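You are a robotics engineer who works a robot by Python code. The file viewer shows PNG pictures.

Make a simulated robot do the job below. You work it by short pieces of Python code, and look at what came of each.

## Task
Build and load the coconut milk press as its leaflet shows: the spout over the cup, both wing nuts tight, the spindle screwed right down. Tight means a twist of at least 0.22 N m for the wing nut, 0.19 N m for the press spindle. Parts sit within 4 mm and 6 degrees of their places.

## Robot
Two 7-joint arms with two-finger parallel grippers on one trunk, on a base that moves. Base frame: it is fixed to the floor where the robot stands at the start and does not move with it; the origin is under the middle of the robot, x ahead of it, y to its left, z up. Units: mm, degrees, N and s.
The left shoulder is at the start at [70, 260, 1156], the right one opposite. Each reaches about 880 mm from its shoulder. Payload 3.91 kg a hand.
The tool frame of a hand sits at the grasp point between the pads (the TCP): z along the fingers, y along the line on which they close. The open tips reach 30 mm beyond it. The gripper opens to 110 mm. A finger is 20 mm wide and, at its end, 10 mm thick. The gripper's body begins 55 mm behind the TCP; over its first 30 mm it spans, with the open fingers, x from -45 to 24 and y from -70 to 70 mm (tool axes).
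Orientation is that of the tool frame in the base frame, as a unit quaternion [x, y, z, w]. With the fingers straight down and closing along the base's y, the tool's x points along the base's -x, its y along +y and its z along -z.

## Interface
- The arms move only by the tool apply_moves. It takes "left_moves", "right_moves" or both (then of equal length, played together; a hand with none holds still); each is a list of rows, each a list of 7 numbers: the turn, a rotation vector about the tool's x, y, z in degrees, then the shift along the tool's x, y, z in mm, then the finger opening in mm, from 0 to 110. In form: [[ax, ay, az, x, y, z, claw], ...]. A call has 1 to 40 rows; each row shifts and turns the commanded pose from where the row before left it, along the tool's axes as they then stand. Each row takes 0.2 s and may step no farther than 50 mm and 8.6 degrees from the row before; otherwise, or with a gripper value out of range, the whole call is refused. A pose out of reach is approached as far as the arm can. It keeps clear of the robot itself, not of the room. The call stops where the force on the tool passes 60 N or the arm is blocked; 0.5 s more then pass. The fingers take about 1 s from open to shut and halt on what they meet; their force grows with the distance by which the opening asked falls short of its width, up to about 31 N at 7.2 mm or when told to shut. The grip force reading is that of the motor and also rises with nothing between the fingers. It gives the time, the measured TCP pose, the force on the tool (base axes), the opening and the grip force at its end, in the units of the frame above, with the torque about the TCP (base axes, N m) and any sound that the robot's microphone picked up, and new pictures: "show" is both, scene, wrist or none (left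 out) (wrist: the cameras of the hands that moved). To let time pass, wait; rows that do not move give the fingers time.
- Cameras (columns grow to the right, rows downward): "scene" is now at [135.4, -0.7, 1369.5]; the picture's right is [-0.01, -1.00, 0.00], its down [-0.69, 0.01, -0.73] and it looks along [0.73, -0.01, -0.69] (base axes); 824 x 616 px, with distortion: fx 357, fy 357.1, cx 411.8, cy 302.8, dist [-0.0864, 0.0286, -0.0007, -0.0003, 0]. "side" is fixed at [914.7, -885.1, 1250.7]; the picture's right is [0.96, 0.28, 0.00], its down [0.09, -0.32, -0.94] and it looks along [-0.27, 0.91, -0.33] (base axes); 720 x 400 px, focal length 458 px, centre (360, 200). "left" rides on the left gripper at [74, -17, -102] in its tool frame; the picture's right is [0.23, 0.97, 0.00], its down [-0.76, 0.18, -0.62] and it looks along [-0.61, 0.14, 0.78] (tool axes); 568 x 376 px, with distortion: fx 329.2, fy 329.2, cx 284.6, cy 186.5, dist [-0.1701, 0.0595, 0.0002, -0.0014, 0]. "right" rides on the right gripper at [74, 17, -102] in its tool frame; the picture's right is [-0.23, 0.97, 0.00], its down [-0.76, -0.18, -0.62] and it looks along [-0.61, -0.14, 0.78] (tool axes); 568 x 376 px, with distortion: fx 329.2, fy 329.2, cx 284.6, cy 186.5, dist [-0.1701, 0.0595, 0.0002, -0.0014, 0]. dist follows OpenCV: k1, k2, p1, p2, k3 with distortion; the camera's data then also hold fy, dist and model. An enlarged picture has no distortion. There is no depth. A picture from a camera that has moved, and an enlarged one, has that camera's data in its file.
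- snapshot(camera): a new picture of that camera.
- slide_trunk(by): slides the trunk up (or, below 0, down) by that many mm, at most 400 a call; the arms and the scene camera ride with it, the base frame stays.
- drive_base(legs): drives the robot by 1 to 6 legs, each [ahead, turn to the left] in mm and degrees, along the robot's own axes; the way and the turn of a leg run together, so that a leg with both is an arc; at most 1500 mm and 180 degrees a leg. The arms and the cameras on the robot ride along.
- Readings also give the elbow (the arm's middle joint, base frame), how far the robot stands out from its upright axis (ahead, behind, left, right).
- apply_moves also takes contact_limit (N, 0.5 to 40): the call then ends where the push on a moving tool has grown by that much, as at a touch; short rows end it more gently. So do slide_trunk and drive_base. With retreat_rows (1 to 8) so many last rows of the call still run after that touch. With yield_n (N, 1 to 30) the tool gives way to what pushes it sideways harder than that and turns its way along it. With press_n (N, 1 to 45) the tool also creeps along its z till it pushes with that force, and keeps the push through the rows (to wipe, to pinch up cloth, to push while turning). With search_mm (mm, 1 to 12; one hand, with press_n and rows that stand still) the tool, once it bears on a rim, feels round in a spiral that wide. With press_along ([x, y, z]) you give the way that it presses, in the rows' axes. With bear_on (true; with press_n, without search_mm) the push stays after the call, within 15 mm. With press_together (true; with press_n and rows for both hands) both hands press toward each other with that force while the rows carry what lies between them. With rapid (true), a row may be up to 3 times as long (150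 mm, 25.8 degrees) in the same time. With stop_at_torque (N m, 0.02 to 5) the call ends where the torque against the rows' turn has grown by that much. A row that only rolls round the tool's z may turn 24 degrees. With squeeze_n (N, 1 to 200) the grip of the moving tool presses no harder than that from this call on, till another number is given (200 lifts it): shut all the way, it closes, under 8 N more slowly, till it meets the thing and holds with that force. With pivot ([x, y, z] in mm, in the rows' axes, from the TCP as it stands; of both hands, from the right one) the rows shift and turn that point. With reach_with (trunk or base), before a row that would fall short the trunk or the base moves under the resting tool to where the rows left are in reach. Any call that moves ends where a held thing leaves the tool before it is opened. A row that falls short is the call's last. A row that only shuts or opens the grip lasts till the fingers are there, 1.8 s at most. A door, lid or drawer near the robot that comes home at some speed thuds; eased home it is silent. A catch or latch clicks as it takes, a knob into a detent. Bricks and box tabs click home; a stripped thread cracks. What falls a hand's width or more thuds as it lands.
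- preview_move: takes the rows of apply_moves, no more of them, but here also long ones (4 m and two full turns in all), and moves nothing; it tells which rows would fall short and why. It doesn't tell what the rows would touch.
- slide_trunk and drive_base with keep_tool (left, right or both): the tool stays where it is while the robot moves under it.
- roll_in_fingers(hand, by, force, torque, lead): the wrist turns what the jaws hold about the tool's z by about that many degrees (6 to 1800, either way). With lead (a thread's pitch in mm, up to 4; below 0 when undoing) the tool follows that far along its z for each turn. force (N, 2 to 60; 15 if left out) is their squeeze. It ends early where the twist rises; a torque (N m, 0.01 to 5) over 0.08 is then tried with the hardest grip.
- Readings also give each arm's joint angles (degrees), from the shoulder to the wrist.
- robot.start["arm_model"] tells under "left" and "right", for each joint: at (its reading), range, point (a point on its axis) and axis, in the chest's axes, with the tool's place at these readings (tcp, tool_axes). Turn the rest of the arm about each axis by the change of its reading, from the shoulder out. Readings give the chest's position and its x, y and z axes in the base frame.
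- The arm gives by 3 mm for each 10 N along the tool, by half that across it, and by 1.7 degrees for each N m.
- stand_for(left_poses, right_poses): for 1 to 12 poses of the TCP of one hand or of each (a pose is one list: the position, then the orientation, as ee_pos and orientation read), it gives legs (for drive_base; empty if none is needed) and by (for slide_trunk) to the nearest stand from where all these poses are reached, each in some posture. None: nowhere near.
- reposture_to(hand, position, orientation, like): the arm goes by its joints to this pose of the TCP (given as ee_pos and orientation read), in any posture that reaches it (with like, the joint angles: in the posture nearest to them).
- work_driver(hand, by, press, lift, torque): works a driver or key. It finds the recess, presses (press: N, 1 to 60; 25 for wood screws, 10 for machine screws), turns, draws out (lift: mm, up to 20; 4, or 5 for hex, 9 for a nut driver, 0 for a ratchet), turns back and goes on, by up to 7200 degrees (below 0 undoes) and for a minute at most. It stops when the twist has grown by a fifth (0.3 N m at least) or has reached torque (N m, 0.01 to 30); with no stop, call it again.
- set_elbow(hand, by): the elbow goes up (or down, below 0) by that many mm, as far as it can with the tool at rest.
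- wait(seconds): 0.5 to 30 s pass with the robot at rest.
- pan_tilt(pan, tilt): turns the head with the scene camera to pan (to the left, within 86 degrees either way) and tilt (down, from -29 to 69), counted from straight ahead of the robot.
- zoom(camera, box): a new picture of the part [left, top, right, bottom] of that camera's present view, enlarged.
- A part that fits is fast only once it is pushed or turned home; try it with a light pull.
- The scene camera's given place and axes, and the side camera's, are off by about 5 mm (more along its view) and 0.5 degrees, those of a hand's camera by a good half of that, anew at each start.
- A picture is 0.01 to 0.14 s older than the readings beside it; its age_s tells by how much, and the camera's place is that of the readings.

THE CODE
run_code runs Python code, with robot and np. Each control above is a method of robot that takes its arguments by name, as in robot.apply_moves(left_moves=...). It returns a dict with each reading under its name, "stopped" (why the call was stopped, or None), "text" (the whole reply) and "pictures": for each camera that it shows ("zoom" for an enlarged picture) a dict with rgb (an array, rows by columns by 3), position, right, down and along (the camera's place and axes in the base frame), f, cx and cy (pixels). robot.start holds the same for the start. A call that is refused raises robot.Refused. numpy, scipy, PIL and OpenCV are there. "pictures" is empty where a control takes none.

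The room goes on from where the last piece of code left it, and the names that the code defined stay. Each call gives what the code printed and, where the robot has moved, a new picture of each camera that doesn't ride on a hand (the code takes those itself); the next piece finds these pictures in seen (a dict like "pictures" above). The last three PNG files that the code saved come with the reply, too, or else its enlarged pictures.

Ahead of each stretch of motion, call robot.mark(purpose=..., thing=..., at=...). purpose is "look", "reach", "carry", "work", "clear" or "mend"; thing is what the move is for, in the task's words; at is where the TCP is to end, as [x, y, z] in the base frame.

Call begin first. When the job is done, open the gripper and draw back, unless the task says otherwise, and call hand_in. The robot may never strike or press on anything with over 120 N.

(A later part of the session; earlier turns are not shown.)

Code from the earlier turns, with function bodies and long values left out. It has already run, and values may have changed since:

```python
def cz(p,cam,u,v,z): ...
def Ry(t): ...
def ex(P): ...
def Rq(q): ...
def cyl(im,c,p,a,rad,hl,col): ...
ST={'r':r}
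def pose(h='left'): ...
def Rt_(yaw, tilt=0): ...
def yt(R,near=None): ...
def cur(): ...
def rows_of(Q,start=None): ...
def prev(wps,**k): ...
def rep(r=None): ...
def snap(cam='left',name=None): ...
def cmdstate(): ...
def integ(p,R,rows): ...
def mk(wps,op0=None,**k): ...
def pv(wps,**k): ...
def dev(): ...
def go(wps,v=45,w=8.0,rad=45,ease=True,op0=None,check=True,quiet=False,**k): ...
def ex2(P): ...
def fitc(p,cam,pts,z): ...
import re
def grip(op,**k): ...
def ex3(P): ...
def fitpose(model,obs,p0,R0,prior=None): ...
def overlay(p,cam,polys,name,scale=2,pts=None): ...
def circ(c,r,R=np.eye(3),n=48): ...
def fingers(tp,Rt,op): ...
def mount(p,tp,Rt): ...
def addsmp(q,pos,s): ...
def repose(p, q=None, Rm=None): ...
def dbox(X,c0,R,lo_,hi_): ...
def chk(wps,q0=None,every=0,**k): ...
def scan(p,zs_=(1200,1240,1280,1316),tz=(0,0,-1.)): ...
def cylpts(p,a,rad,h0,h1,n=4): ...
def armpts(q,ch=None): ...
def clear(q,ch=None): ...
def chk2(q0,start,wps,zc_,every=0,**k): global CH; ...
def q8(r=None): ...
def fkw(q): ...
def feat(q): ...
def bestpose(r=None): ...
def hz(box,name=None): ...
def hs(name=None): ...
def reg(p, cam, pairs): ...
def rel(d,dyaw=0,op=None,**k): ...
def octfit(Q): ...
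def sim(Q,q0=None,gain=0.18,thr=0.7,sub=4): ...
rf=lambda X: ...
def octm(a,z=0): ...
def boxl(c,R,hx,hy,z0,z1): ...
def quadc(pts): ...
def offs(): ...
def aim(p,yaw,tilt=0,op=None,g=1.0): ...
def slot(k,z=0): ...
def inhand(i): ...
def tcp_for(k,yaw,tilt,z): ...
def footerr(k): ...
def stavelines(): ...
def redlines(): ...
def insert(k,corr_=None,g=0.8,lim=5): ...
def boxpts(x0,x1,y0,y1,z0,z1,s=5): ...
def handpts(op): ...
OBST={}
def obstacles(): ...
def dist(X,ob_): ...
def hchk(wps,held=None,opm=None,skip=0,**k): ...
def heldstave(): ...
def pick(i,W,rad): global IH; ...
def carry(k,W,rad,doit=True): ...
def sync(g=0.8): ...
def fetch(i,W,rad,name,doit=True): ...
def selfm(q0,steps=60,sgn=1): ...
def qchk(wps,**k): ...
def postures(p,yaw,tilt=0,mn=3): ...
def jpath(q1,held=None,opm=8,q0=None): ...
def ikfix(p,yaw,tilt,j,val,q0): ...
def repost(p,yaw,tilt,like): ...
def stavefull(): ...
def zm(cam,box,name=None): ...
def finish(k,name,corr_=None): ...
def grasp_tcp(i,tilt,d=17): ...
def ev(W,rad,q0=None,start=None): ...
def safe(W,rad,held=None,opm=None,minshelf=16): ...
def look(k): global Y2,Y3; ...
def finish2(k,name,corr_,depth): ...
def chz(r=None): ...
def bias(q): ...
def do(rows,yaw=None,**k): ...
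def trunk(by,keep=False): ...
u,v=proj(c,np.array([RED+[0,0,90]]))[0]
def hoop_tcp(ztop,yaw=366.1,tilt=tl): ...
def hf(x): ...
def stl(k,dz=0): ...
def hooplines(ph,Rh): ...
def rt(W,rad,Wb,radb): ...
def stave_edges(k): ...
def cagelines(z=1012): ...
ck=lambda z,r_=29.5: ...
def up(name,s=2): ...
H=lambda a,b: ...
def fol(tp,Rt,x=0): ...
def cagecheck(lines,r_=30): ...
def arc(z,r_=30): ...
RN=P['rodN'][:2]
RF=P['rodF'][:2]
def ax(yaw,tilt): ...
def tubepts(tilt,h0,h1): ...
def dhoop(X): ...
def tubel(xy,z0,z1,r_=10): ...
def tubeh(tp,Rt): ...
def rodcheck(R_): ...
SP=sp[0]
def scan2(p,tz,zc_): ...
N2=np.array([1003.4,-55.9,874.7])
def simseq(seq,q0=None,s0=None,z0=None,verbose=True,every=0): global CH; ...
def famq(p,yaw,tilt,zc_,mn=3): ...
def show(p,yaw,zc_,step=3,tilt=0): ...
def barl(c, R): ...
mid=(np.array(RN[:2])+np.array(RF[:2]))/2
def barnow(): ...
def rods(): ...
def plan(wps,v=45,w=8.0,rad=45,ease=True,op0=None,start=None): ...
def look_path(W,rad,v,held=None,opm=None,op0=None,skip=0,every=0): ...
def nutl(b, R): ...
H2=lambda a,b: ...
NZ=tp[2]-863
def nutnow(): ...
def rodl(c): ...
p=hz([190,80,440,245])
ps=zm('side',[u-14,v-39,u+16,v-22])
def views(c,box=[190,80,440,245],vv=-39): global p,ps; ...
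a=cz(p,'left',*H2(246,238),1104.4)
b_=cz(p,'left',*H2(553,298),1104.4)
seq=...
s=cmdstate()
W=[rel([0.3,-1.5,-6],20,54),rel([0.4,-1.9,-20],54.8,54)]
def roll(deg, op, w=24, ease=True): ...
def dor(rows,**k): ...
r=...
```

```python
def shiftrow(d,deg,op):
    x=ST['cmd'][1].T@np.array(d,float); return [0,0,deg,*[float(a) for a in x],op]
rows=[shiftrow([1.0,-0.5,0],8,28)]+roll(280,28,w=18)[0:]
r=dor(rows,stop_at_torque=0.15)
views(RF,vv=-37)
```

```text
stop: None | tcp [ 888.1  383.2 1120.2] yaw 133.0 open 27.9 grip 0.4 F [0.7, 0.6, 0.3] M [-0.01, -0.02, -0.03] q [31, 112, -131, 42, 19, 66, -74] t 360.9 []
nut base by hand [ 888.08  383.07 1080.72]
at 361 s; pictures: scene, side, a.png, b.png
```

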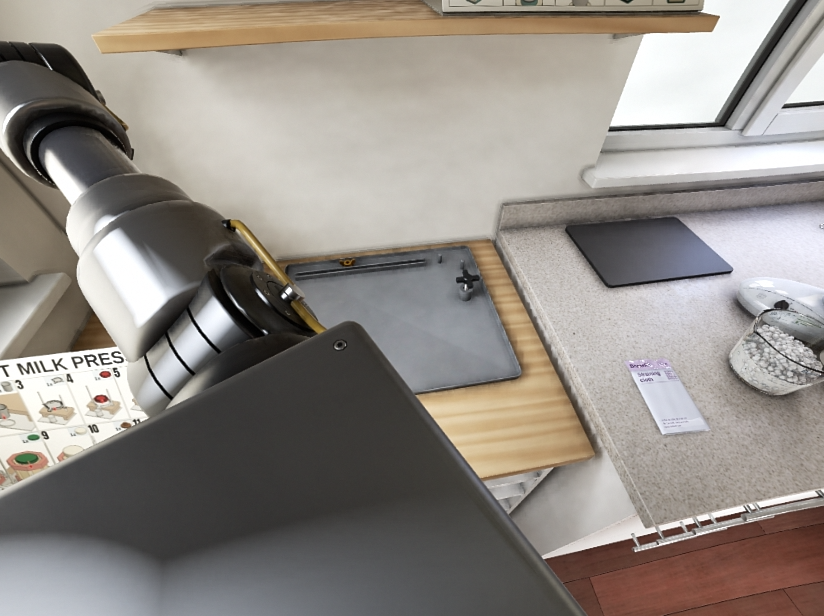

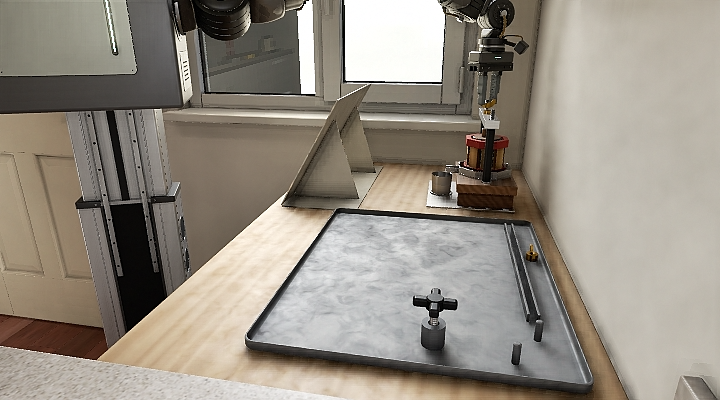

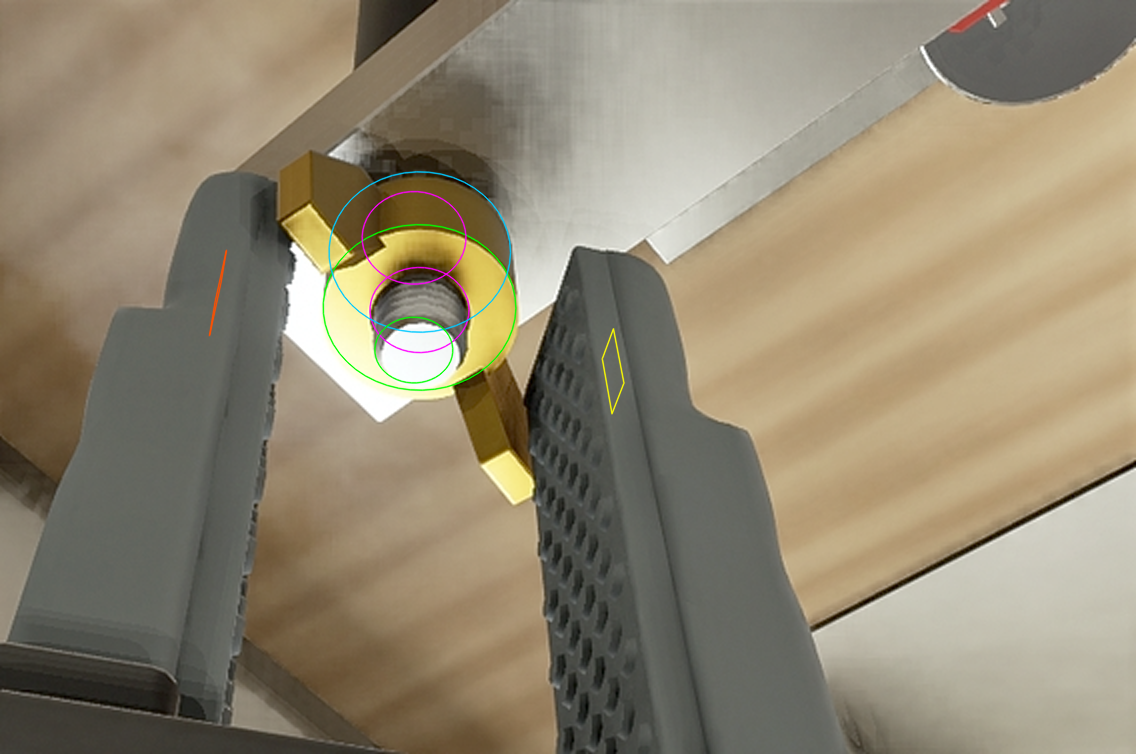

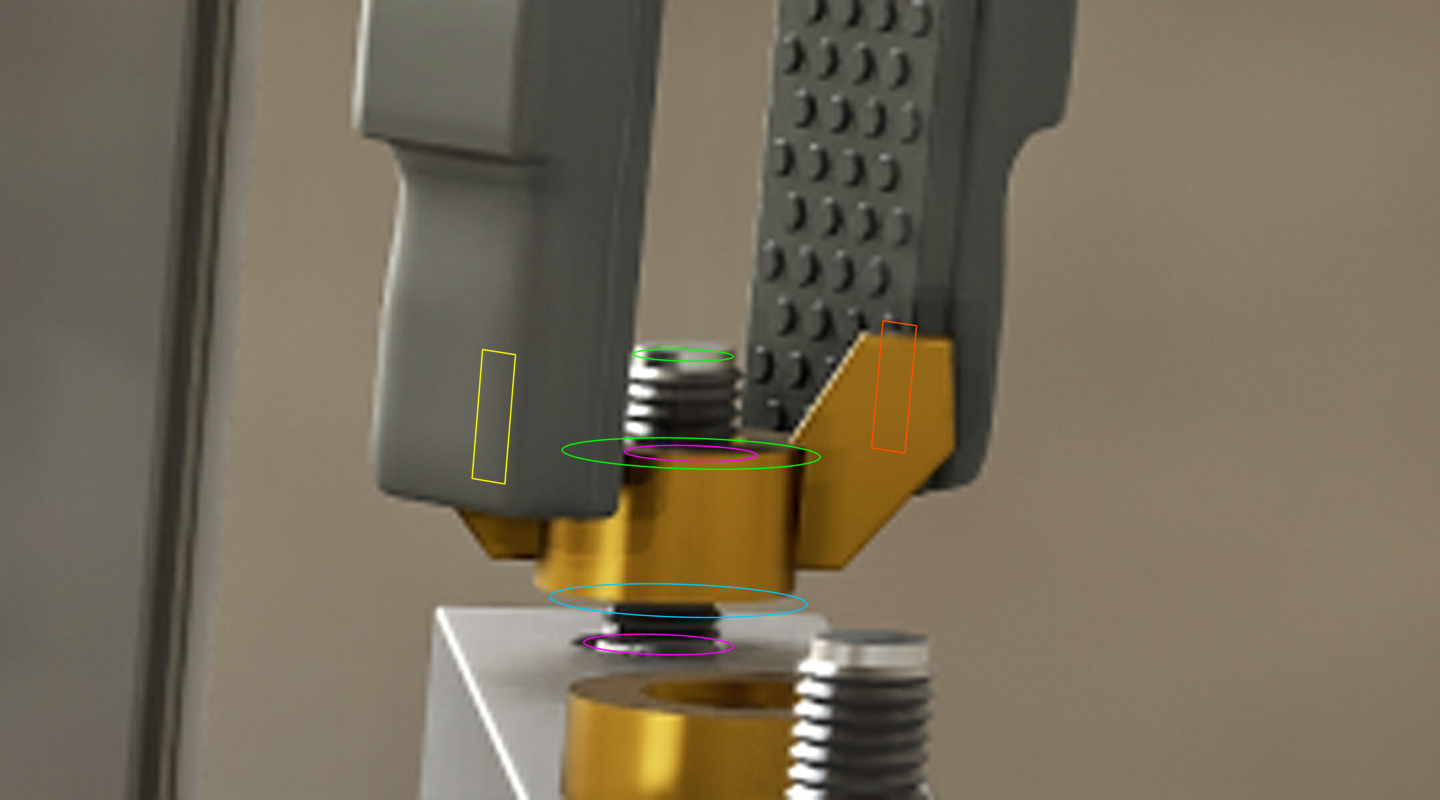

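```python
def stroke(back=193,fwd=193,w=24,tq=0.15,op=53,gap=28):
    r=dor([[0,0,0,0,0,0,op]]+roll(-back,op)+[[0,0,0,0,0,0,gap]])
    if r['stopped'] or abs(r['left_opening']-gap)>1.5 or np.abs(r['left_contact_force']).max()>3: return None
    r=dor(roll(fwd,gap,w=w),stop_at_torque=tq)
    return r
for i in range(4):
    r=stroke()
    if r is None or r['stopped'] or np.abs(r['left_contact_force']).max()>3: print('halt',i); break
views(RF,vv=-37)
```

```text
stop: None | tcp [ 888.1  383.2 1120. ] yaw 325.9 open 27.8 grip 0.1 F [-0.9, 1.1, 0.1] M [-0.05, -0.03, 0.04] q [43, 104, -118, 23, -52, 71, 59] t 364.5 []
stop: None | tcp [ 888.3  382.2 1121. ] yaw 132.9 open 28.0 grip 0.4 F [-1.1, 1.3, 1.2] M [0.02, 0.03, 0.02] q [31, 111, -133, 42, 24, 65, -71] t 366.7 []
stop: None | tcp [ 889.   382.3 1119.3] yaw 325.8 open 28.0 grip 0.1 F [1.0, 0.3, 0.3] M [0.04, 0.02, -0.01] q [43, 104, -118, 23, -52, 71, 59] t 370.4 []
stop: None | tcp [ 887.6  382.9 1120.5] yaw 132.7 open 28.3 grip 0.6 F [0.2, 0.4, 0.3] M [0.01, 0.0, 0.05] q [31, 111, -132, 42, 22, 65, -72] t 372.6 []
stop: None | tcp [ 887.6  383.3 1121.1] yaw 326.2 open 28.3 grip 0.0 F [0.9, 0.0, 1.0] M [-0.05, -0.06, 0.02] q [43, 104, -118, 22, -53, 70, 58] t 375.9 []
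stop: None | tcp [ 888.   383.2 1120.8] yaw 132.7 open 28.2 grip 0.3 F [-0.3, 1.1, 0.3] M [0.06, 0.01, 0.03] q [31, 111, -132, 42, 20, 65, -73] t 378.1 []
stop: None | tcp [ 887.2  384.  1120.4] yaw 326.2 open 28.2 grip 0.0 F [-0.2, -0.5, -1.1] M [0.0, 0.03, -0.01] q [44, 103, -120, 22, -52, 72, 58] t 381.7 []
stop: None | tcp [ 887.8  382.9 1119.7] yaw 132.7 open 27.8 grip 0.9 F [-0.3, 2.0, 0.2] M [0.07, -0.02, 0.02] q [30, 112, -131, 42, 21, 65, -73] t 384.0 []
nut base by hand [ 887.68  383.   1080.22]
at 384 s; pictures: scene, side, a.png, b.png
```

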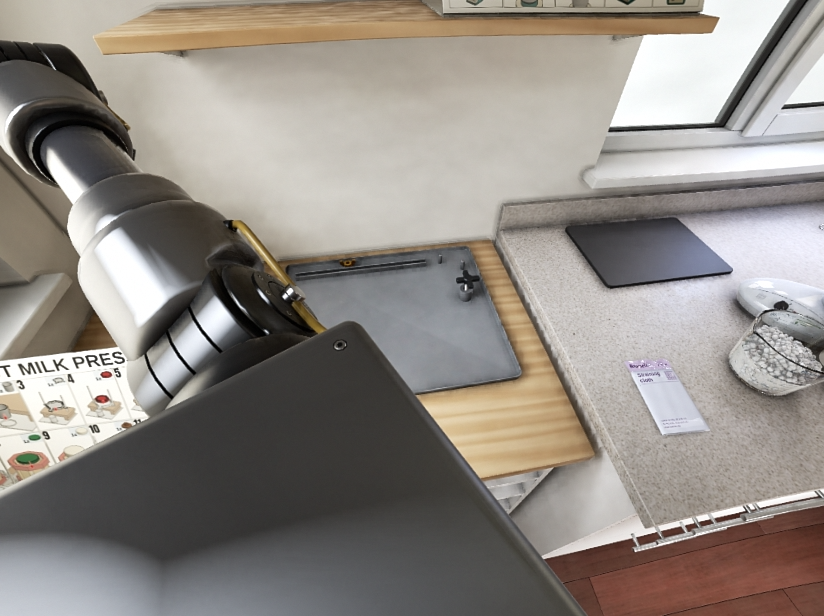

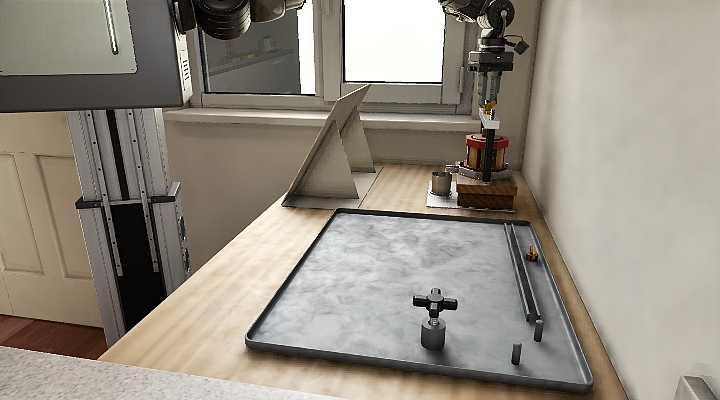

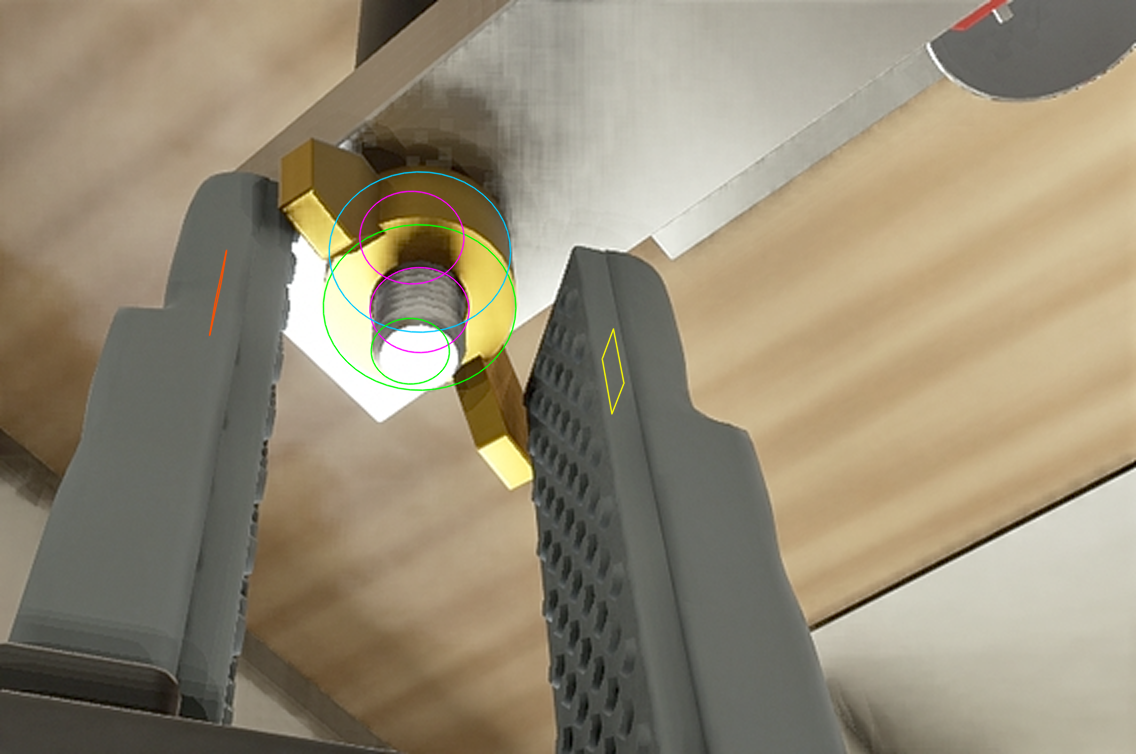

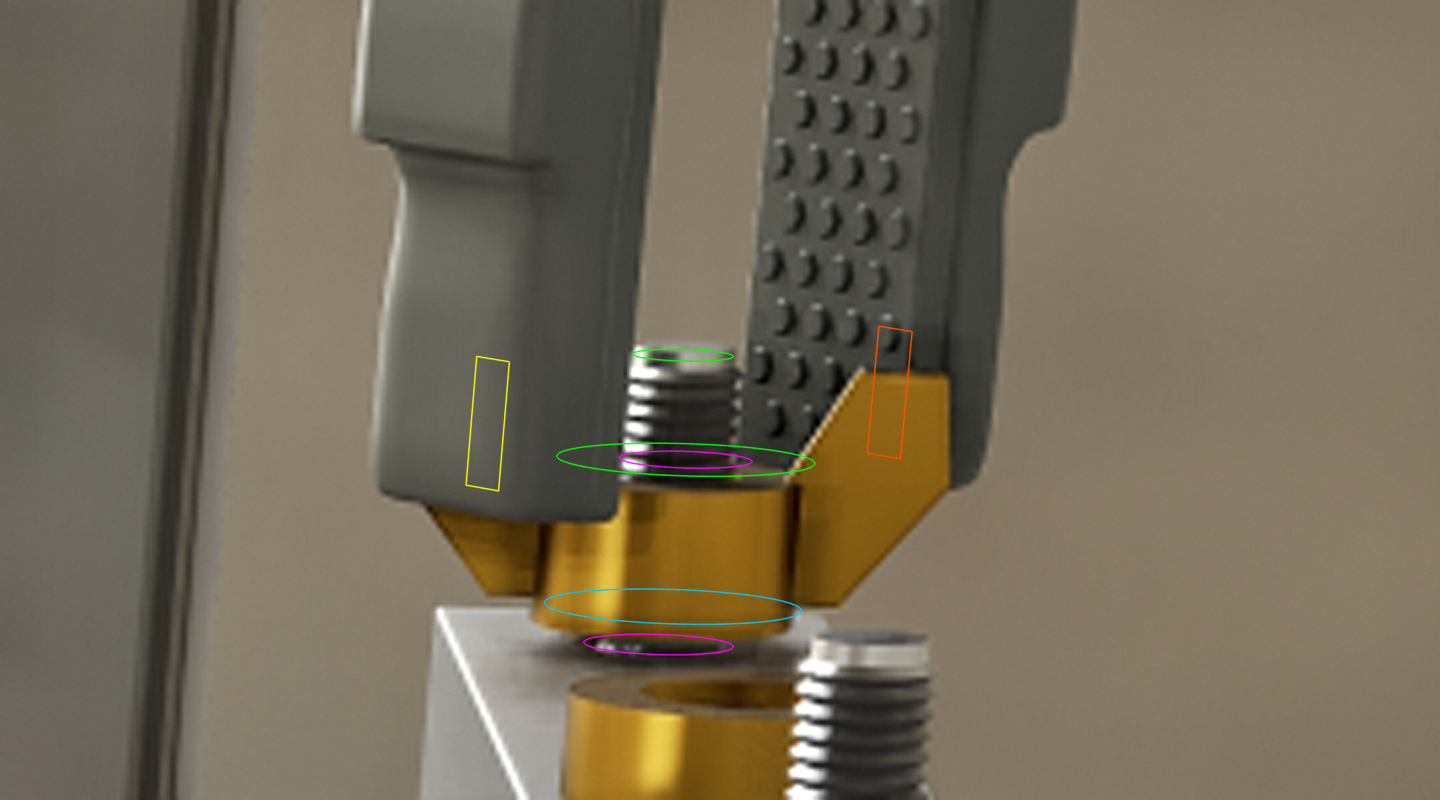

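```python
r=dor([[0,0,0,0,0,0,53],[0,0,-8,0,0,2,53]]+roll(-185,53)+[[0,0,0,0,0,0,28]])
r=dor(roll(193,28,w=24),stop_at_torque=0.12)
if not r['stopped']:
    r=dor([[0,0,0,0,0,0,53]]+roll(-193,53)+[[0,0,0,0,0,0,28]])
    rows=[[0,0,float(d),0,0,0,28] for d in [12,20,20,18,14,10,8,6]+[4]*32]
    print(sum(x[2] for x in rows))
    r=dor(rows,stop_at_torque=0.12)
views(RF,vv=-37)
```

```text
stop: None | tcp [ 887.7  383.6 1118.1] yaw 326.0 open 27.8 grip 0.1 F [0.2, -0.6, -0.2] M [0.0, -0.01, -0.02] q [44, 103, -119, 22, -53, 71, 58] t 387.9 []
stop: None | tcp [ 886.9  383.4 1118.8] yaw 132.6 open 28.3 grip 0.5 F [-0.1, 1.7, -0.4] M [0.05, -0.02, 0.05] q [30, 112, -131, 43, 21, 64, -73] t 390.2 []
stop: None | tcp [ 887.8  382.2 1118.6] yaw 326.2 open 28.3 grip 0.1 F [0.4, 0.4, 0.0] M [-0.02, -0.02, 0.02] q [43, 103, -119, 22, -53, 72, 58] t 393.8 []
236.0
stop: None | tcp [ 886.7  384.2 1119.1] yaw 90.2 open 28.4 grip 0.6 F [0.1, -0.2, -0.6] M [0.04, 0.01, 0.03] q [32, 111, -134, 42, 24, 65, -113] t 402.2 []
nut base by hand [ 886.83  384.04 1079.65]
at 402 s; pictures: scene, side, a.png, b.png
```

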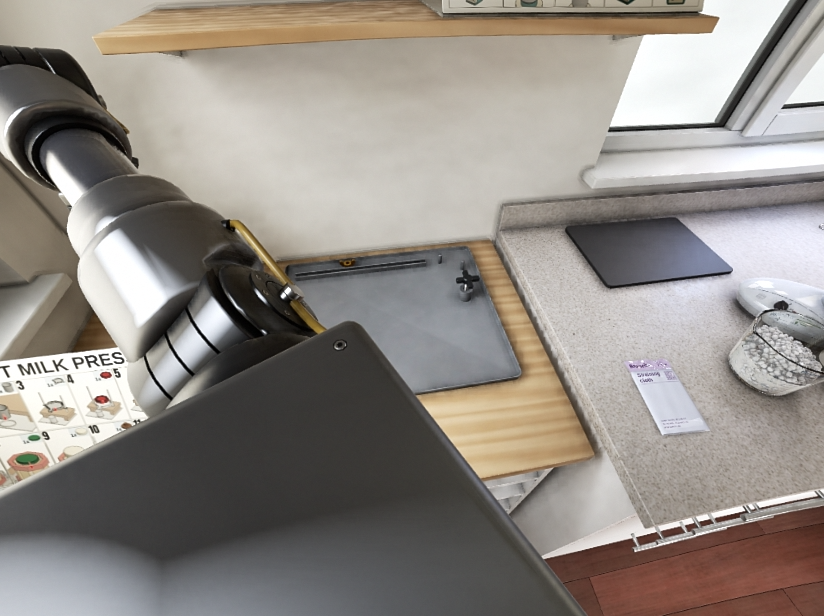

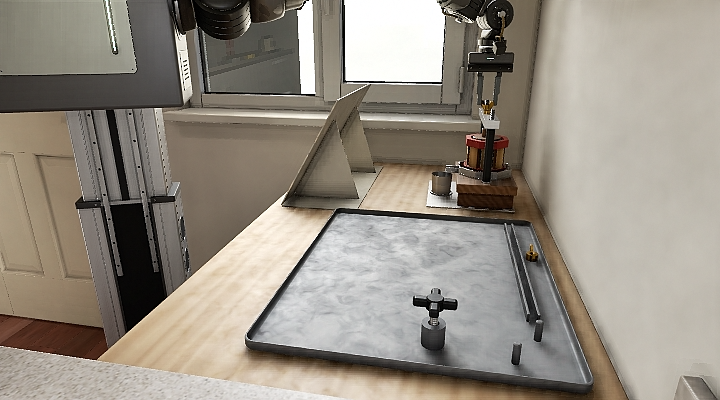

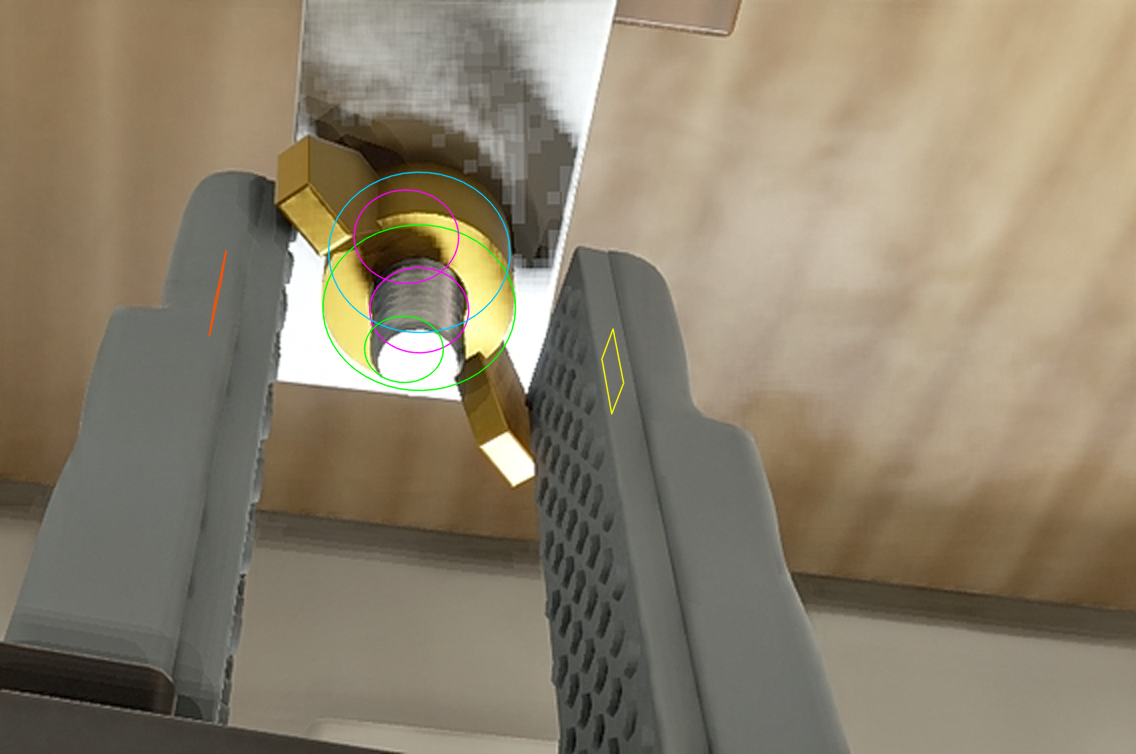

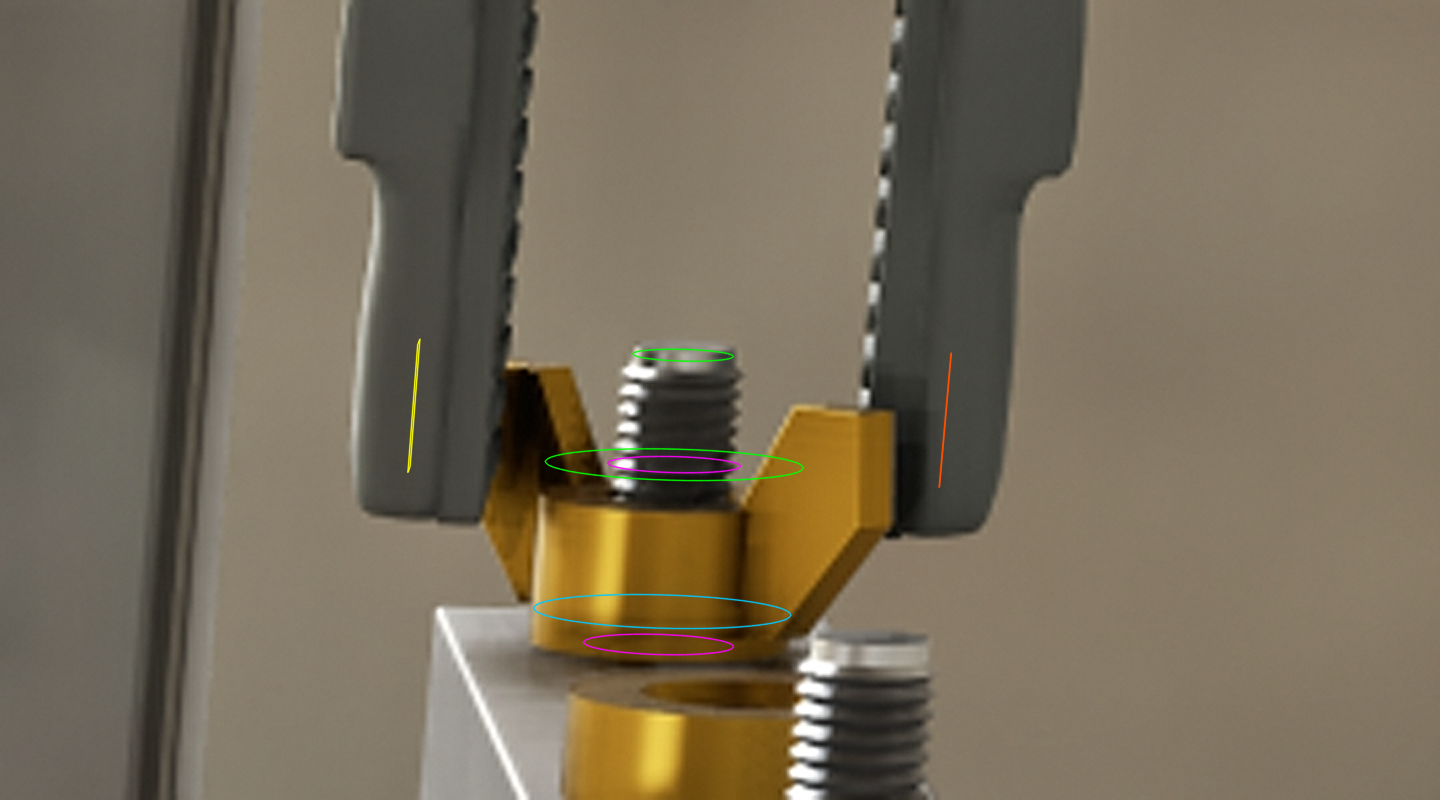

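```python
print(ST['r']['left joints allow a turn about the tool\'s z of'] if 'left joints allow a turn about the tool\'s z of' in ST['r'] else [l for l in ST['r']['text'].split('\n') if 'allow' in l])
rows=[[0,0,3.,0,0,0,28]]*18
r=dor(rows,stop_at_torque=0.12)
print(r['text'])
```

```text
[70.0, -350.0]
stop: None | tcp [ 887.5  384.1 1117.4] yaw 36.3 open 28.6 grip 2.7 F [-1.1, 0.5, 0.6] M [0.01, 0.06, 0.11] q [38, 109, -144, 35, 37, 66, -156] t 406.9 []
time: 406.9
left_ee_pos: [886.5, 383.4, 1117.8]
left_orientation: [-0.311, 0.95, -0.002, -0.001]
left_contact_force: [-1.1, 0.5, 0.6]
left_moment: [0.01, 0.06, 0.11]
left_opening: 28.6
left_finger_force: 2.7
left_joint angles: [38.3, 109.2, -144.4, 35.3, 36.8, 66.1, -155.8]
left_elbow: [670.7, 193.9, 1388.4]
right_ee_pos: [156.8, -519.8, 1364.2]
right_orientation: [0.497, 0.868, 0.001, 0.001]
right_contact_force: [0.1, 0.5, 0.8]
right_moment: [0.04, 0.02, 0.0]
right_opening: 110.1
right_finger_force: 0.1
right_joint angles: [144.2, 30.4, -91.4, 125.5, -81.7, 52.9, -171.3]
right_elbow: [-91.0, -578.2, 1594.7]
left joints allow a turn about the tool's z of: [20.0, -360.0]
trunk travel left (down, up): [-827.0, 113.0]
robot x, y, heading: [139.2, -132.9, -60.0]
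stands out: [390.0, 284.0, 956.0, 487.0]
chest position: [141.0, -132.7, 1318.5]
chest axes: [[0.5045, -0.8634, 0.0], [0.8634, 0.5045, 0.0], [0.0, 0.0, 1.0]]
head pan, tilt: [55.1, 48.1]
at 407 s; pictures: scene, side
```

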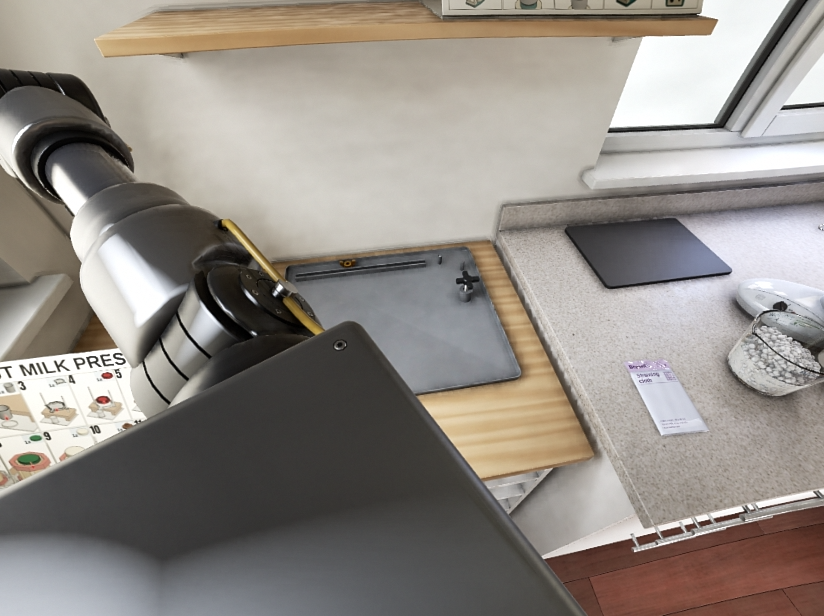

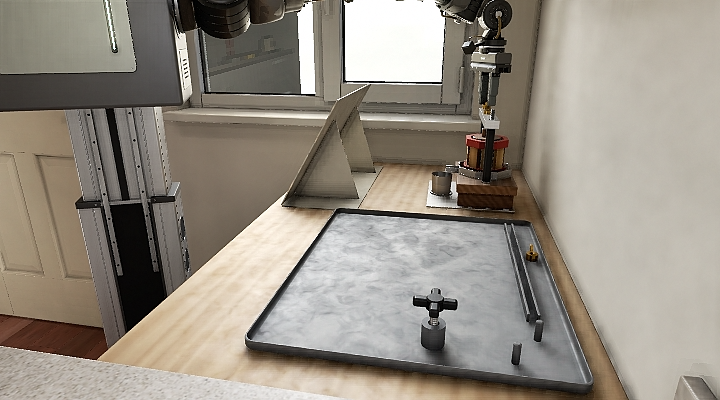

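```python
rows=[[0,0,2.,0,0,0,28]]*7
r=dor(rows,stop_at_torque=0.2)
```

```text
stop: None | tcp [ 887.5  383.1 1118.3] yaw 22.7 open 29.4 grip 3.9 F [-1.9, 2.5, -0.2] M [0.04, 0.05, 0.32] q [40, 109, -147, 34, 41, 66, -166] t 409.4 []
at 409 s; pictures: scene, side
```

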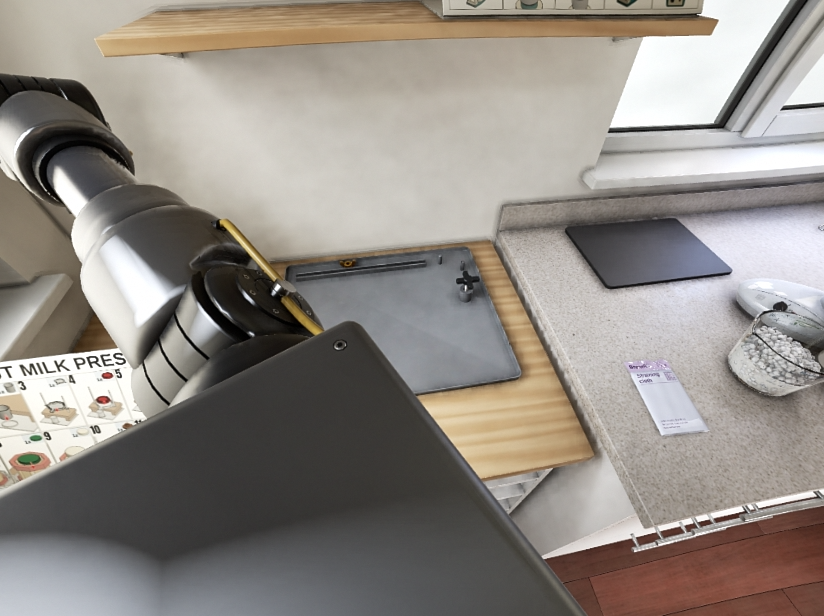

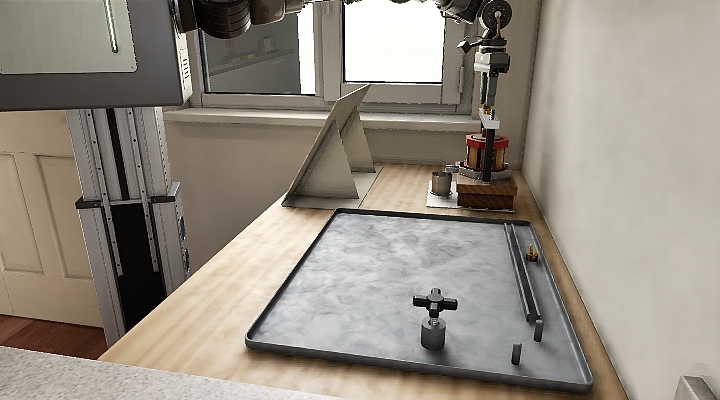

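```python
r=robot.wait(seconds=0.6); ST['r']=r
print([l for l in r['text'].split('\n') if l.startswith('left') or 'mean' in l])
views(RF,vv=-37)
```

```text
['left_ee_pos: [886.5, 383.1, 1117.7]', 'left_orientation: [-0.195, 0.981, -0.001, -0.002]', 'left_contact_force: [-1.7, 2.1, 0.7]', 'left_mean force: [-1.39, 2.33, -0.08]', 'left_moment: [0.02, 0.01, 0.3]', 'left_opening: 29.4', 'left_finger_force: 4.3', 'left_joint angles: [39.9, 108.8, -147.2, 33.6, 40.6, 66.3, -166.0]', 'left_elbow: [671.1, 198.6, 1385.1]', 'right_mean force: [-0.1, 0.14, -0.23]']
nut base by hand [ 887.05  383.17 1078.65]
at 410 s; pictures: scene, side, a.png, b.png
```

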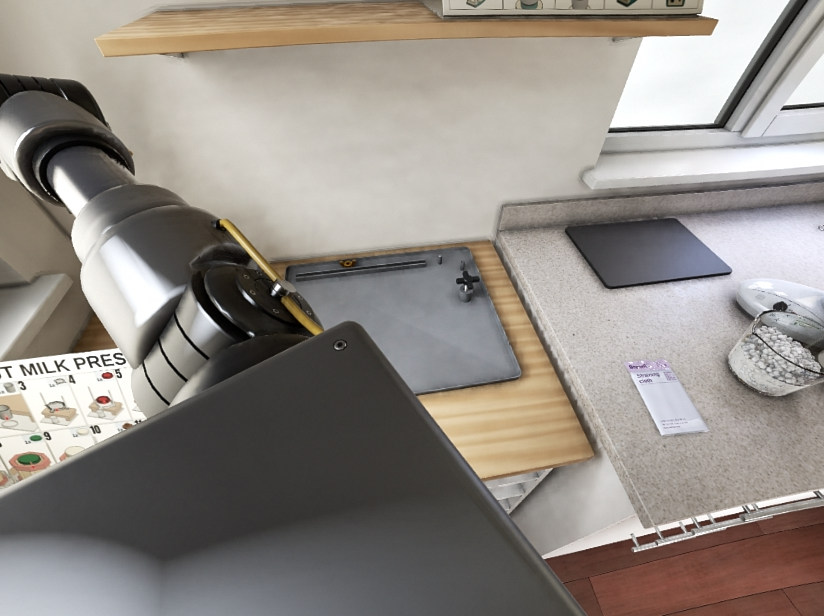

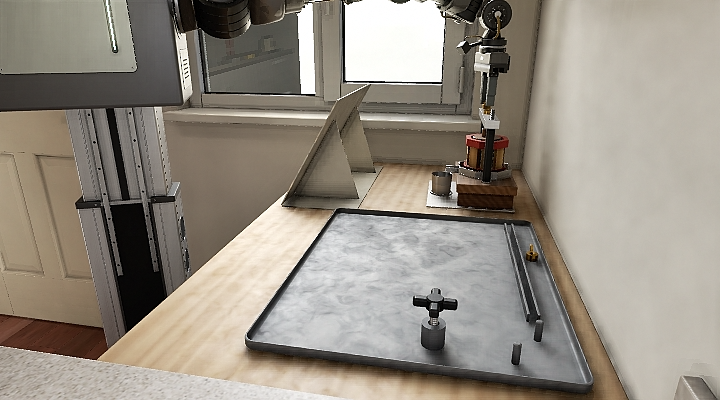

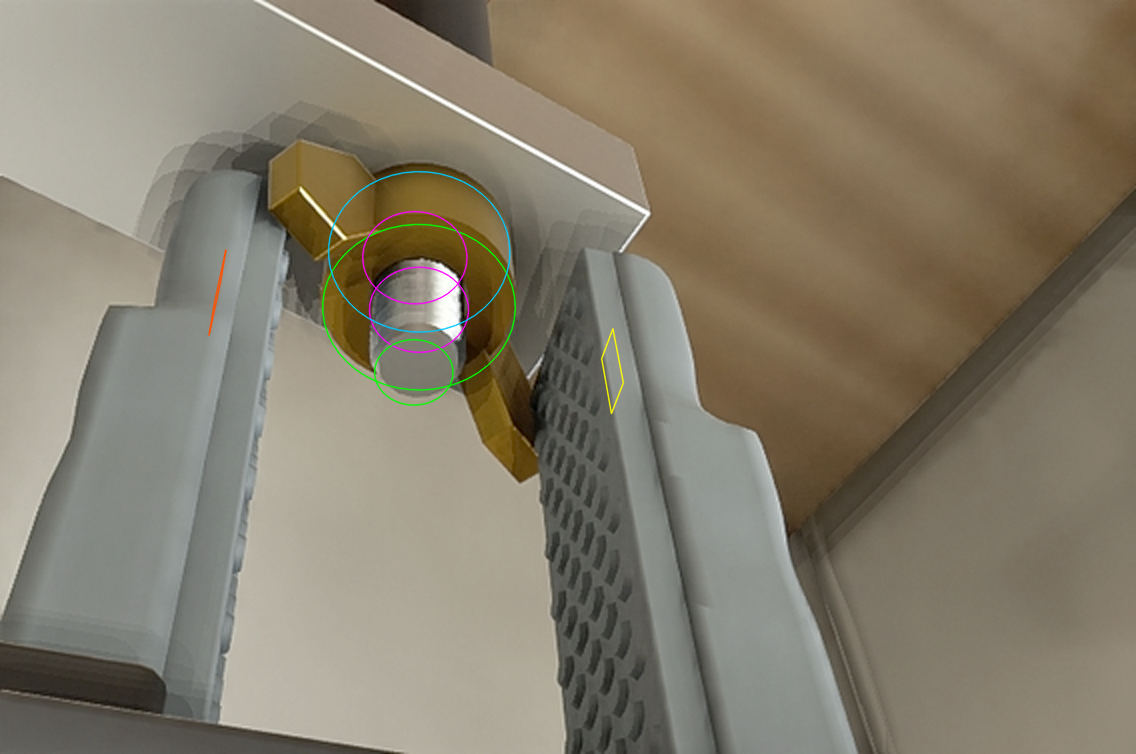

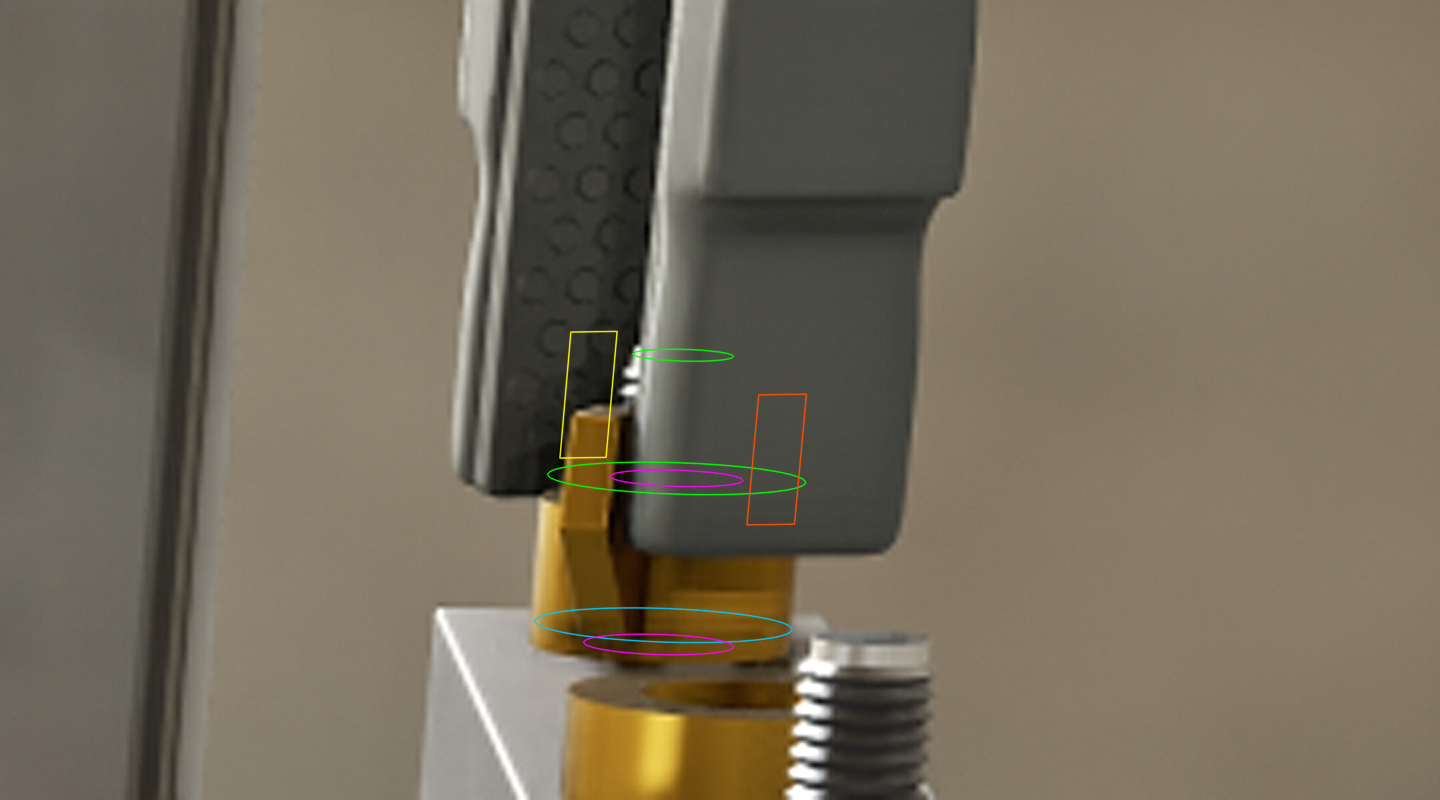

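```python
OBST['nutF']=('cyl',np.r_[RF[:2],1077.],22,1100.6)
for cz_ in (1318,1200,1100):
    print('chest',cz_)
    show(np.r_[RN[:2],1150],276,cz_,15)
```

```text
chest 1318
-- [ 907.  214. 1150.] 1318 27
   [ 37 116 -66  63 -76  30  21] m7 sh0 lf196 wl80 [ 665  182 1439]
   [ -24  124 -100   72   47   44   96] m23 sh0 lf215 wl88 [ 722   45 1490]
chest 1200
-- [ 907.  214. 1150.] 1200 26
   [ 12 126 -60  56 -75  53  16] m9 sh0 lf119 wl80 [ 664  125 1399]
   [ -9 134 -99  69  35  62  91] m13 sh0 lf136 wl88 [ 670   58 1439]
chest 1100
-- [ 907.  214. 1150.] 1100 34
   [-19 125 -84  31 -79 105  -9] m5 sh26 lf69 wl78 [ 716   47 1279]
   [ -1 140 -87  61  -2  79  66] m7 sh7 lf82 wl82 [ 635   66 1369]
   [ 12 125 -94  33  77  99 141] m6 sh29 lf38 wl79 [ 661  139 1289]
at 410 s; pictures: none, as the robot has not moved
```

```python
for cz_ in (1100,1060,1020):
    for z in (1148,1119):
        show(np.r_[RN[:2],z],276,cz_,4)
```

```text
-- [ 907.  214. 1148.] 1100 34
   [-19 125 -83  31 -79 103  -9] m4 sh27 lf69 wl78 [ 716   48 1280]
   [ -7 131 -73  44 -66  84  11] m15 sh14 lf73 wl80 [ 681   59 1325]
   [ -2 136 -76  54 -46  79  31] m10 sh9 lf78 wl80 [ 655   66 1351]
   [ -1 139 -82  60 -22  79  51] m7 sh7 lf81 wl79 [ 639   66 1366]
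   [ -2 140 -89  61   4  79  71] m7 sh9 lf81 wl84 [ 635   67 1369]
   [ -2 138 -96  58  30  79  91] m8 sh18 lf78 wl88 [ 639   73 1362]
   [   0  135 -101   51   53   80  111] m12 sh27 lf68 wl84 [ 648   90 1344]
   [   6  129 -100   40   72   88  131] m12 sh30 lf51 wl79 [ 656  120 1313]
   [161  55  97  31 -79 103  -9] m4 sh27 lf69 wl78 [ 716   48 1280]
-- [ 907.  214. 1119.] 1100 28
   [ -6 127 -67  41 -79  77   1] m4 sh28 lf65 wl81 [ 691   70 1305]
   [  0 133 -70  53 -60  73  21] m14 sh25 lf69 wl80 [ 663   79 1335]
   [  1 137 -77  61 -36  73  41] m10 sh28 lf76 wl79 [ 645   76 1355]
   [ -1 139 -85  65  -9  74  61] m8 sh29 lf80 wl81 [ 638   70 1365]
   [ -3 139 -93  64  18  74  81] m8 sh32 lf80 wl88 [ 642   67 1363]
   [  -4  136 -101   59   44   73  101] m11 sh42 lf76 wl88 [ 652   73 1350]
   [  -3  131 -107   49   67   74  121] m15 sh52 lf64 wl81 [ 664   91 1327]
-- [ 907.  214. 1148.] 1060 30
   [-18 127 -89  29 -67 109   1] m6 sh24 lf56 wl81 [ 708   45 1254]
   [ -9 134 -80  42 -52  92  21] m12 sh21 lf62 wl80 [ 674   49 1298]
   [ -4 138 -81  50 -32  87  41] m8 sh18 lf63 wl79 [ 650   56 1321]
   [ -2 140 -86  54  -8  86  61] m6 sh17 lf62 wl81 [ 636   63 1330]
   [  0 140 -91  54  16  86  81] m7 sh22 lf59 wl88 [ 632   73 1328]
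   [  2 137 -95  48  39  88 101] m10 sh26 lf49 wl88 [ 636   91 1315]
   [  8 132 -94  38  58  96 121] m15 sh28 lf31 wl81 [ 645  119 1287]
   [162  53  91  29 -67 109   1] m6 sh24 lf57 wl81 [ 708   45 1254]
-- [ 907.  214. 1119.] 1060 34
   [-21 124 -88  30 -77 110  -9] m5 sh53 lf53 wl78 [ 718   47 1236]
   [ -9 132 -76  42 -65  88  11] m15 sh45 lf57 wl80 [ 683   54 1285]
   [ -4 136 -77  52 -45  82  31] m10 sh38 lf59 wl80 [ 656   61 1312]
   [ -2 139 -82  58 -21  81  51] m7 sh38 lf61 wl79 [ 640   64 1326]
   [ -1 140 -89  60   4  80  71] m6 sh40 lf61 wl84 [ 634   67 1330]
   [ -1 138 -95  57  29  81  91] m8 sh46 lf56 wl88 [ 637   75 1323]
   [   1  135 -100   49   52   83  111] m12 sh56 lf44 wl84 [ 645   94 1305]
   [  8 129 -97  38  70  92 131] m14 sh58 lf23 wl79 [ 654  125 1272]
   [163  53  97  32 -75 102  -4] m7 sh52 lf55 wl80 [ 710   47 1251]
-- [ 907.  214. 1148.] 1020 22
   [-15 130 -91  27 -51 110  16] m4 sh21 lf44 wl80 [ 696   48 1231]
   [ -8 136 -85  39 -34  98  36] m10 sh20 lf49 wl79 [ 664   50 1269]
   [ -4 139 -86  45 -13  94  56] m8 sh20 lf47 wl80 [ 644   60 1284]
   [  0 139 -89  45   9  94  76] m7 sh23 lf39 wl86 [ 635   74 1285]
   [  4 137 -90  40  30  97  96] m10 sh26 lf25 wl88 [ 636   96 1273]
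   [  9 131 -86  30  48 107 116] m7 sh28 lf6 wl83 [ 648  123 1240]
-- [ 907.  214. 1119.] 1020 28
   [-17 129 -89  30 -62 108   6] m7 sh51 lf46 wl80 [ 703   45 1223]
   [ -9 135 -82  42 -46  94  26] m11 sh48 lf49 wl81 [ 670   48 1263]
   [ -4 139 -83  50 -25  89  46] m8 sh48 lf48 wl79 [ 647   56 1283]
   [ -2 140 -87  52  -2  88  66] m6 sh49 lf45 wl82 [ 635   65 1290]
   [  1 139 -92  50  21  89  86] m7 sh53 lf36 wl88 [ 632   79 1285]
   [  4 136 -94  44  43  92 106] m11 sh55 lf22 wl87 [ 637  101 1268]
   [ 11 129 -88  32  60 104 126] m10 sh58 lf1 wl80 [ 650  130 1232]
at 410 s; pictures: none, as the robot has not moved
```

```python
cz_=1075
show(np.r_[N2[:2],903],363.7,cz_,4)
show(np.r_[N2[:2],935],363.7,cz_,6)
show(np.r_[SP[:2],948],320,cz_,6)
show(np.r_[mid,1178],320,cz_,3)
show(np.r_[mid,1178],320,1140,3)
show(np.r_[mid,1128],320,cz_,3)
```

```text
-- [1003.  -56.  903.] 1075 36
   [-37 119  -3  56 -65  43 138] m19 sh160 lf81 wl5 [ 754   -9 1202]
   [-34 126 -25  65 -37  51 158] m21 sh141 lf89 wl11 [ 742  -25 1235]
   [-37 132 -40  69  -7  53 178] m15 sh142 lf99 wl15 [ 736  -51 1251]
   [ -43  135  -53   67   23   53 -162] m11 sh138 lf107 wl11 [ 739  -80 1245]
   [ -52  136  -64   61   52   47 -142] m10 sh149 lf112 wl6 [ 749 -102 1220]
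   [-42 115  13  49 -78  35 128] m6 sh177 lf80 wl5 [ 761   -8 1179]
   [ 142   47  137   69    0   54 -177] m10 sh141 lf101 wl15 [ 736  -59 1252]
   [ 135   44  124   66   30   52 -157] m22 sh140 lf109 wl9 [ 741  -87 1241]
   [ 125   44  113   59   59   45 -137] m25 sh155 lf113 wl5 [ 752 -105 1211]
-- [1003.  -56.  935.] 1075 37
   [-36 121  -3  52 -71  45 133] m13 sh151 lf86 wl5 [ 751  -17 1213]
   [-32 130 -32  66 -29  55 163] m16 sh131 lf93 wl13 [ 731  -35 1258]
   [ -38  136  -51   68   15   57 -167] m10 sh129 lf106 wl13 [ 728  -71 1265]
   [ -50  137  -68   58   58   50 -137] m10 sh142 lf111 wl5 [ 745  -97 1230]
   [146  46 138  68  -7  57 178] m9 sh134 lf100 wl15 [ 727  -52 1267]
   [ 136   43  120   64   37   54 -152] m26 sh132 lf109 wl8 [ 735  -87 1252]
   [ 122   45  103   48   77   41 -122] m6 sh160 lf111 wl6 [ 756  -98 1201]
-- [ 860. -358.  948.] 1075 10
   [ 125   44 -134   72  -81   29  130] m3 sh150 lf123 wl184 [ 739 -147 1223]
   [ 127    7  131   80   50   43 -160] m16 sh170 lf137 wl176 [ 618 -293 1283]
-- [ 898.  299. 1178.] 1075 11
   [   2  125 -100   22  -25  104   80] m9 sh25 lf32 wl81 [ 678  113 1266]
   [  5 129 -98  29 -10 100  95] m15 sh31 lf36 wl81 [ 661  117 1286]
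   [  8 129 -99  30   6  99 110] m15 sh43 lf32 wl84 [ 651  127 1288]
   [  13  127 -100   25   22  103  125] m12 sh62 lf22 wl90 [ 651  143 1274]
-- [ 898.  299. 1178.] 1140 23
   [ -4 119 -97  22 -57 102  50] m10 sh10 lf66 wl82 [ 703  106 1295]
   [  1 126 -91  36 -44  90  65] m21 sh3 lf78 wl82 [ 679  105 1337]
   [  4 130 -92  43 -29  86  80] m17 sh9 lf82 wl81 [ 661  109 1357]
   [  5 132 -96  47 -11  84  95] m15 sh18 lf85 wl81 [ 650  113 1367]
   [   7  132 -100   47    7   84  110] m15 sh29 lf83 wl84 [ 644  119 1368]
   [   9  131 -104   44   24   85  125] m16 sh43 lf79 wl90 [ 643  130 1360]
   [  13  128 -107   38   41   89  140] m18 sh61 lf70 wl90 [ 644  146 1343]
   [  20  123 -107   27   54   98  155] m14 sh68 lf53 wl86 [ 650  169 1309]
-- [ 898.  299. 1128.] 1075 21
   [ -4 120 -98  23 -52 103  55] m10 sh55 lf27 wl82 [ 699  106 1239]
   [  1 127 -93  35 -38  92  70] m20 sh49 lf38 wl82 [ 675  105 1277]
   [  4 130 -94  42 -22  88  85] m16 sh51 lf42 wl81 [ 658  109 1295]
   [  6 132 -97  44  -5  87 100] m15 sh59 lf41 wl82 [ 648  114 1302]
   [   8  132 -101   44   12   87  115] m15 sh71 lf37 wl86 [ 643  123 1300]
   [  11  130 -105   39   29   90  130] m17 sh87 lf28 wl90 [ 642  137 1289]
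   [  16  126 -106   31   44   95  145] m19 sh88 lf15 wl90 [ 646  157 1265]
at 410 s; pictures: none, as the robot has not moved
```

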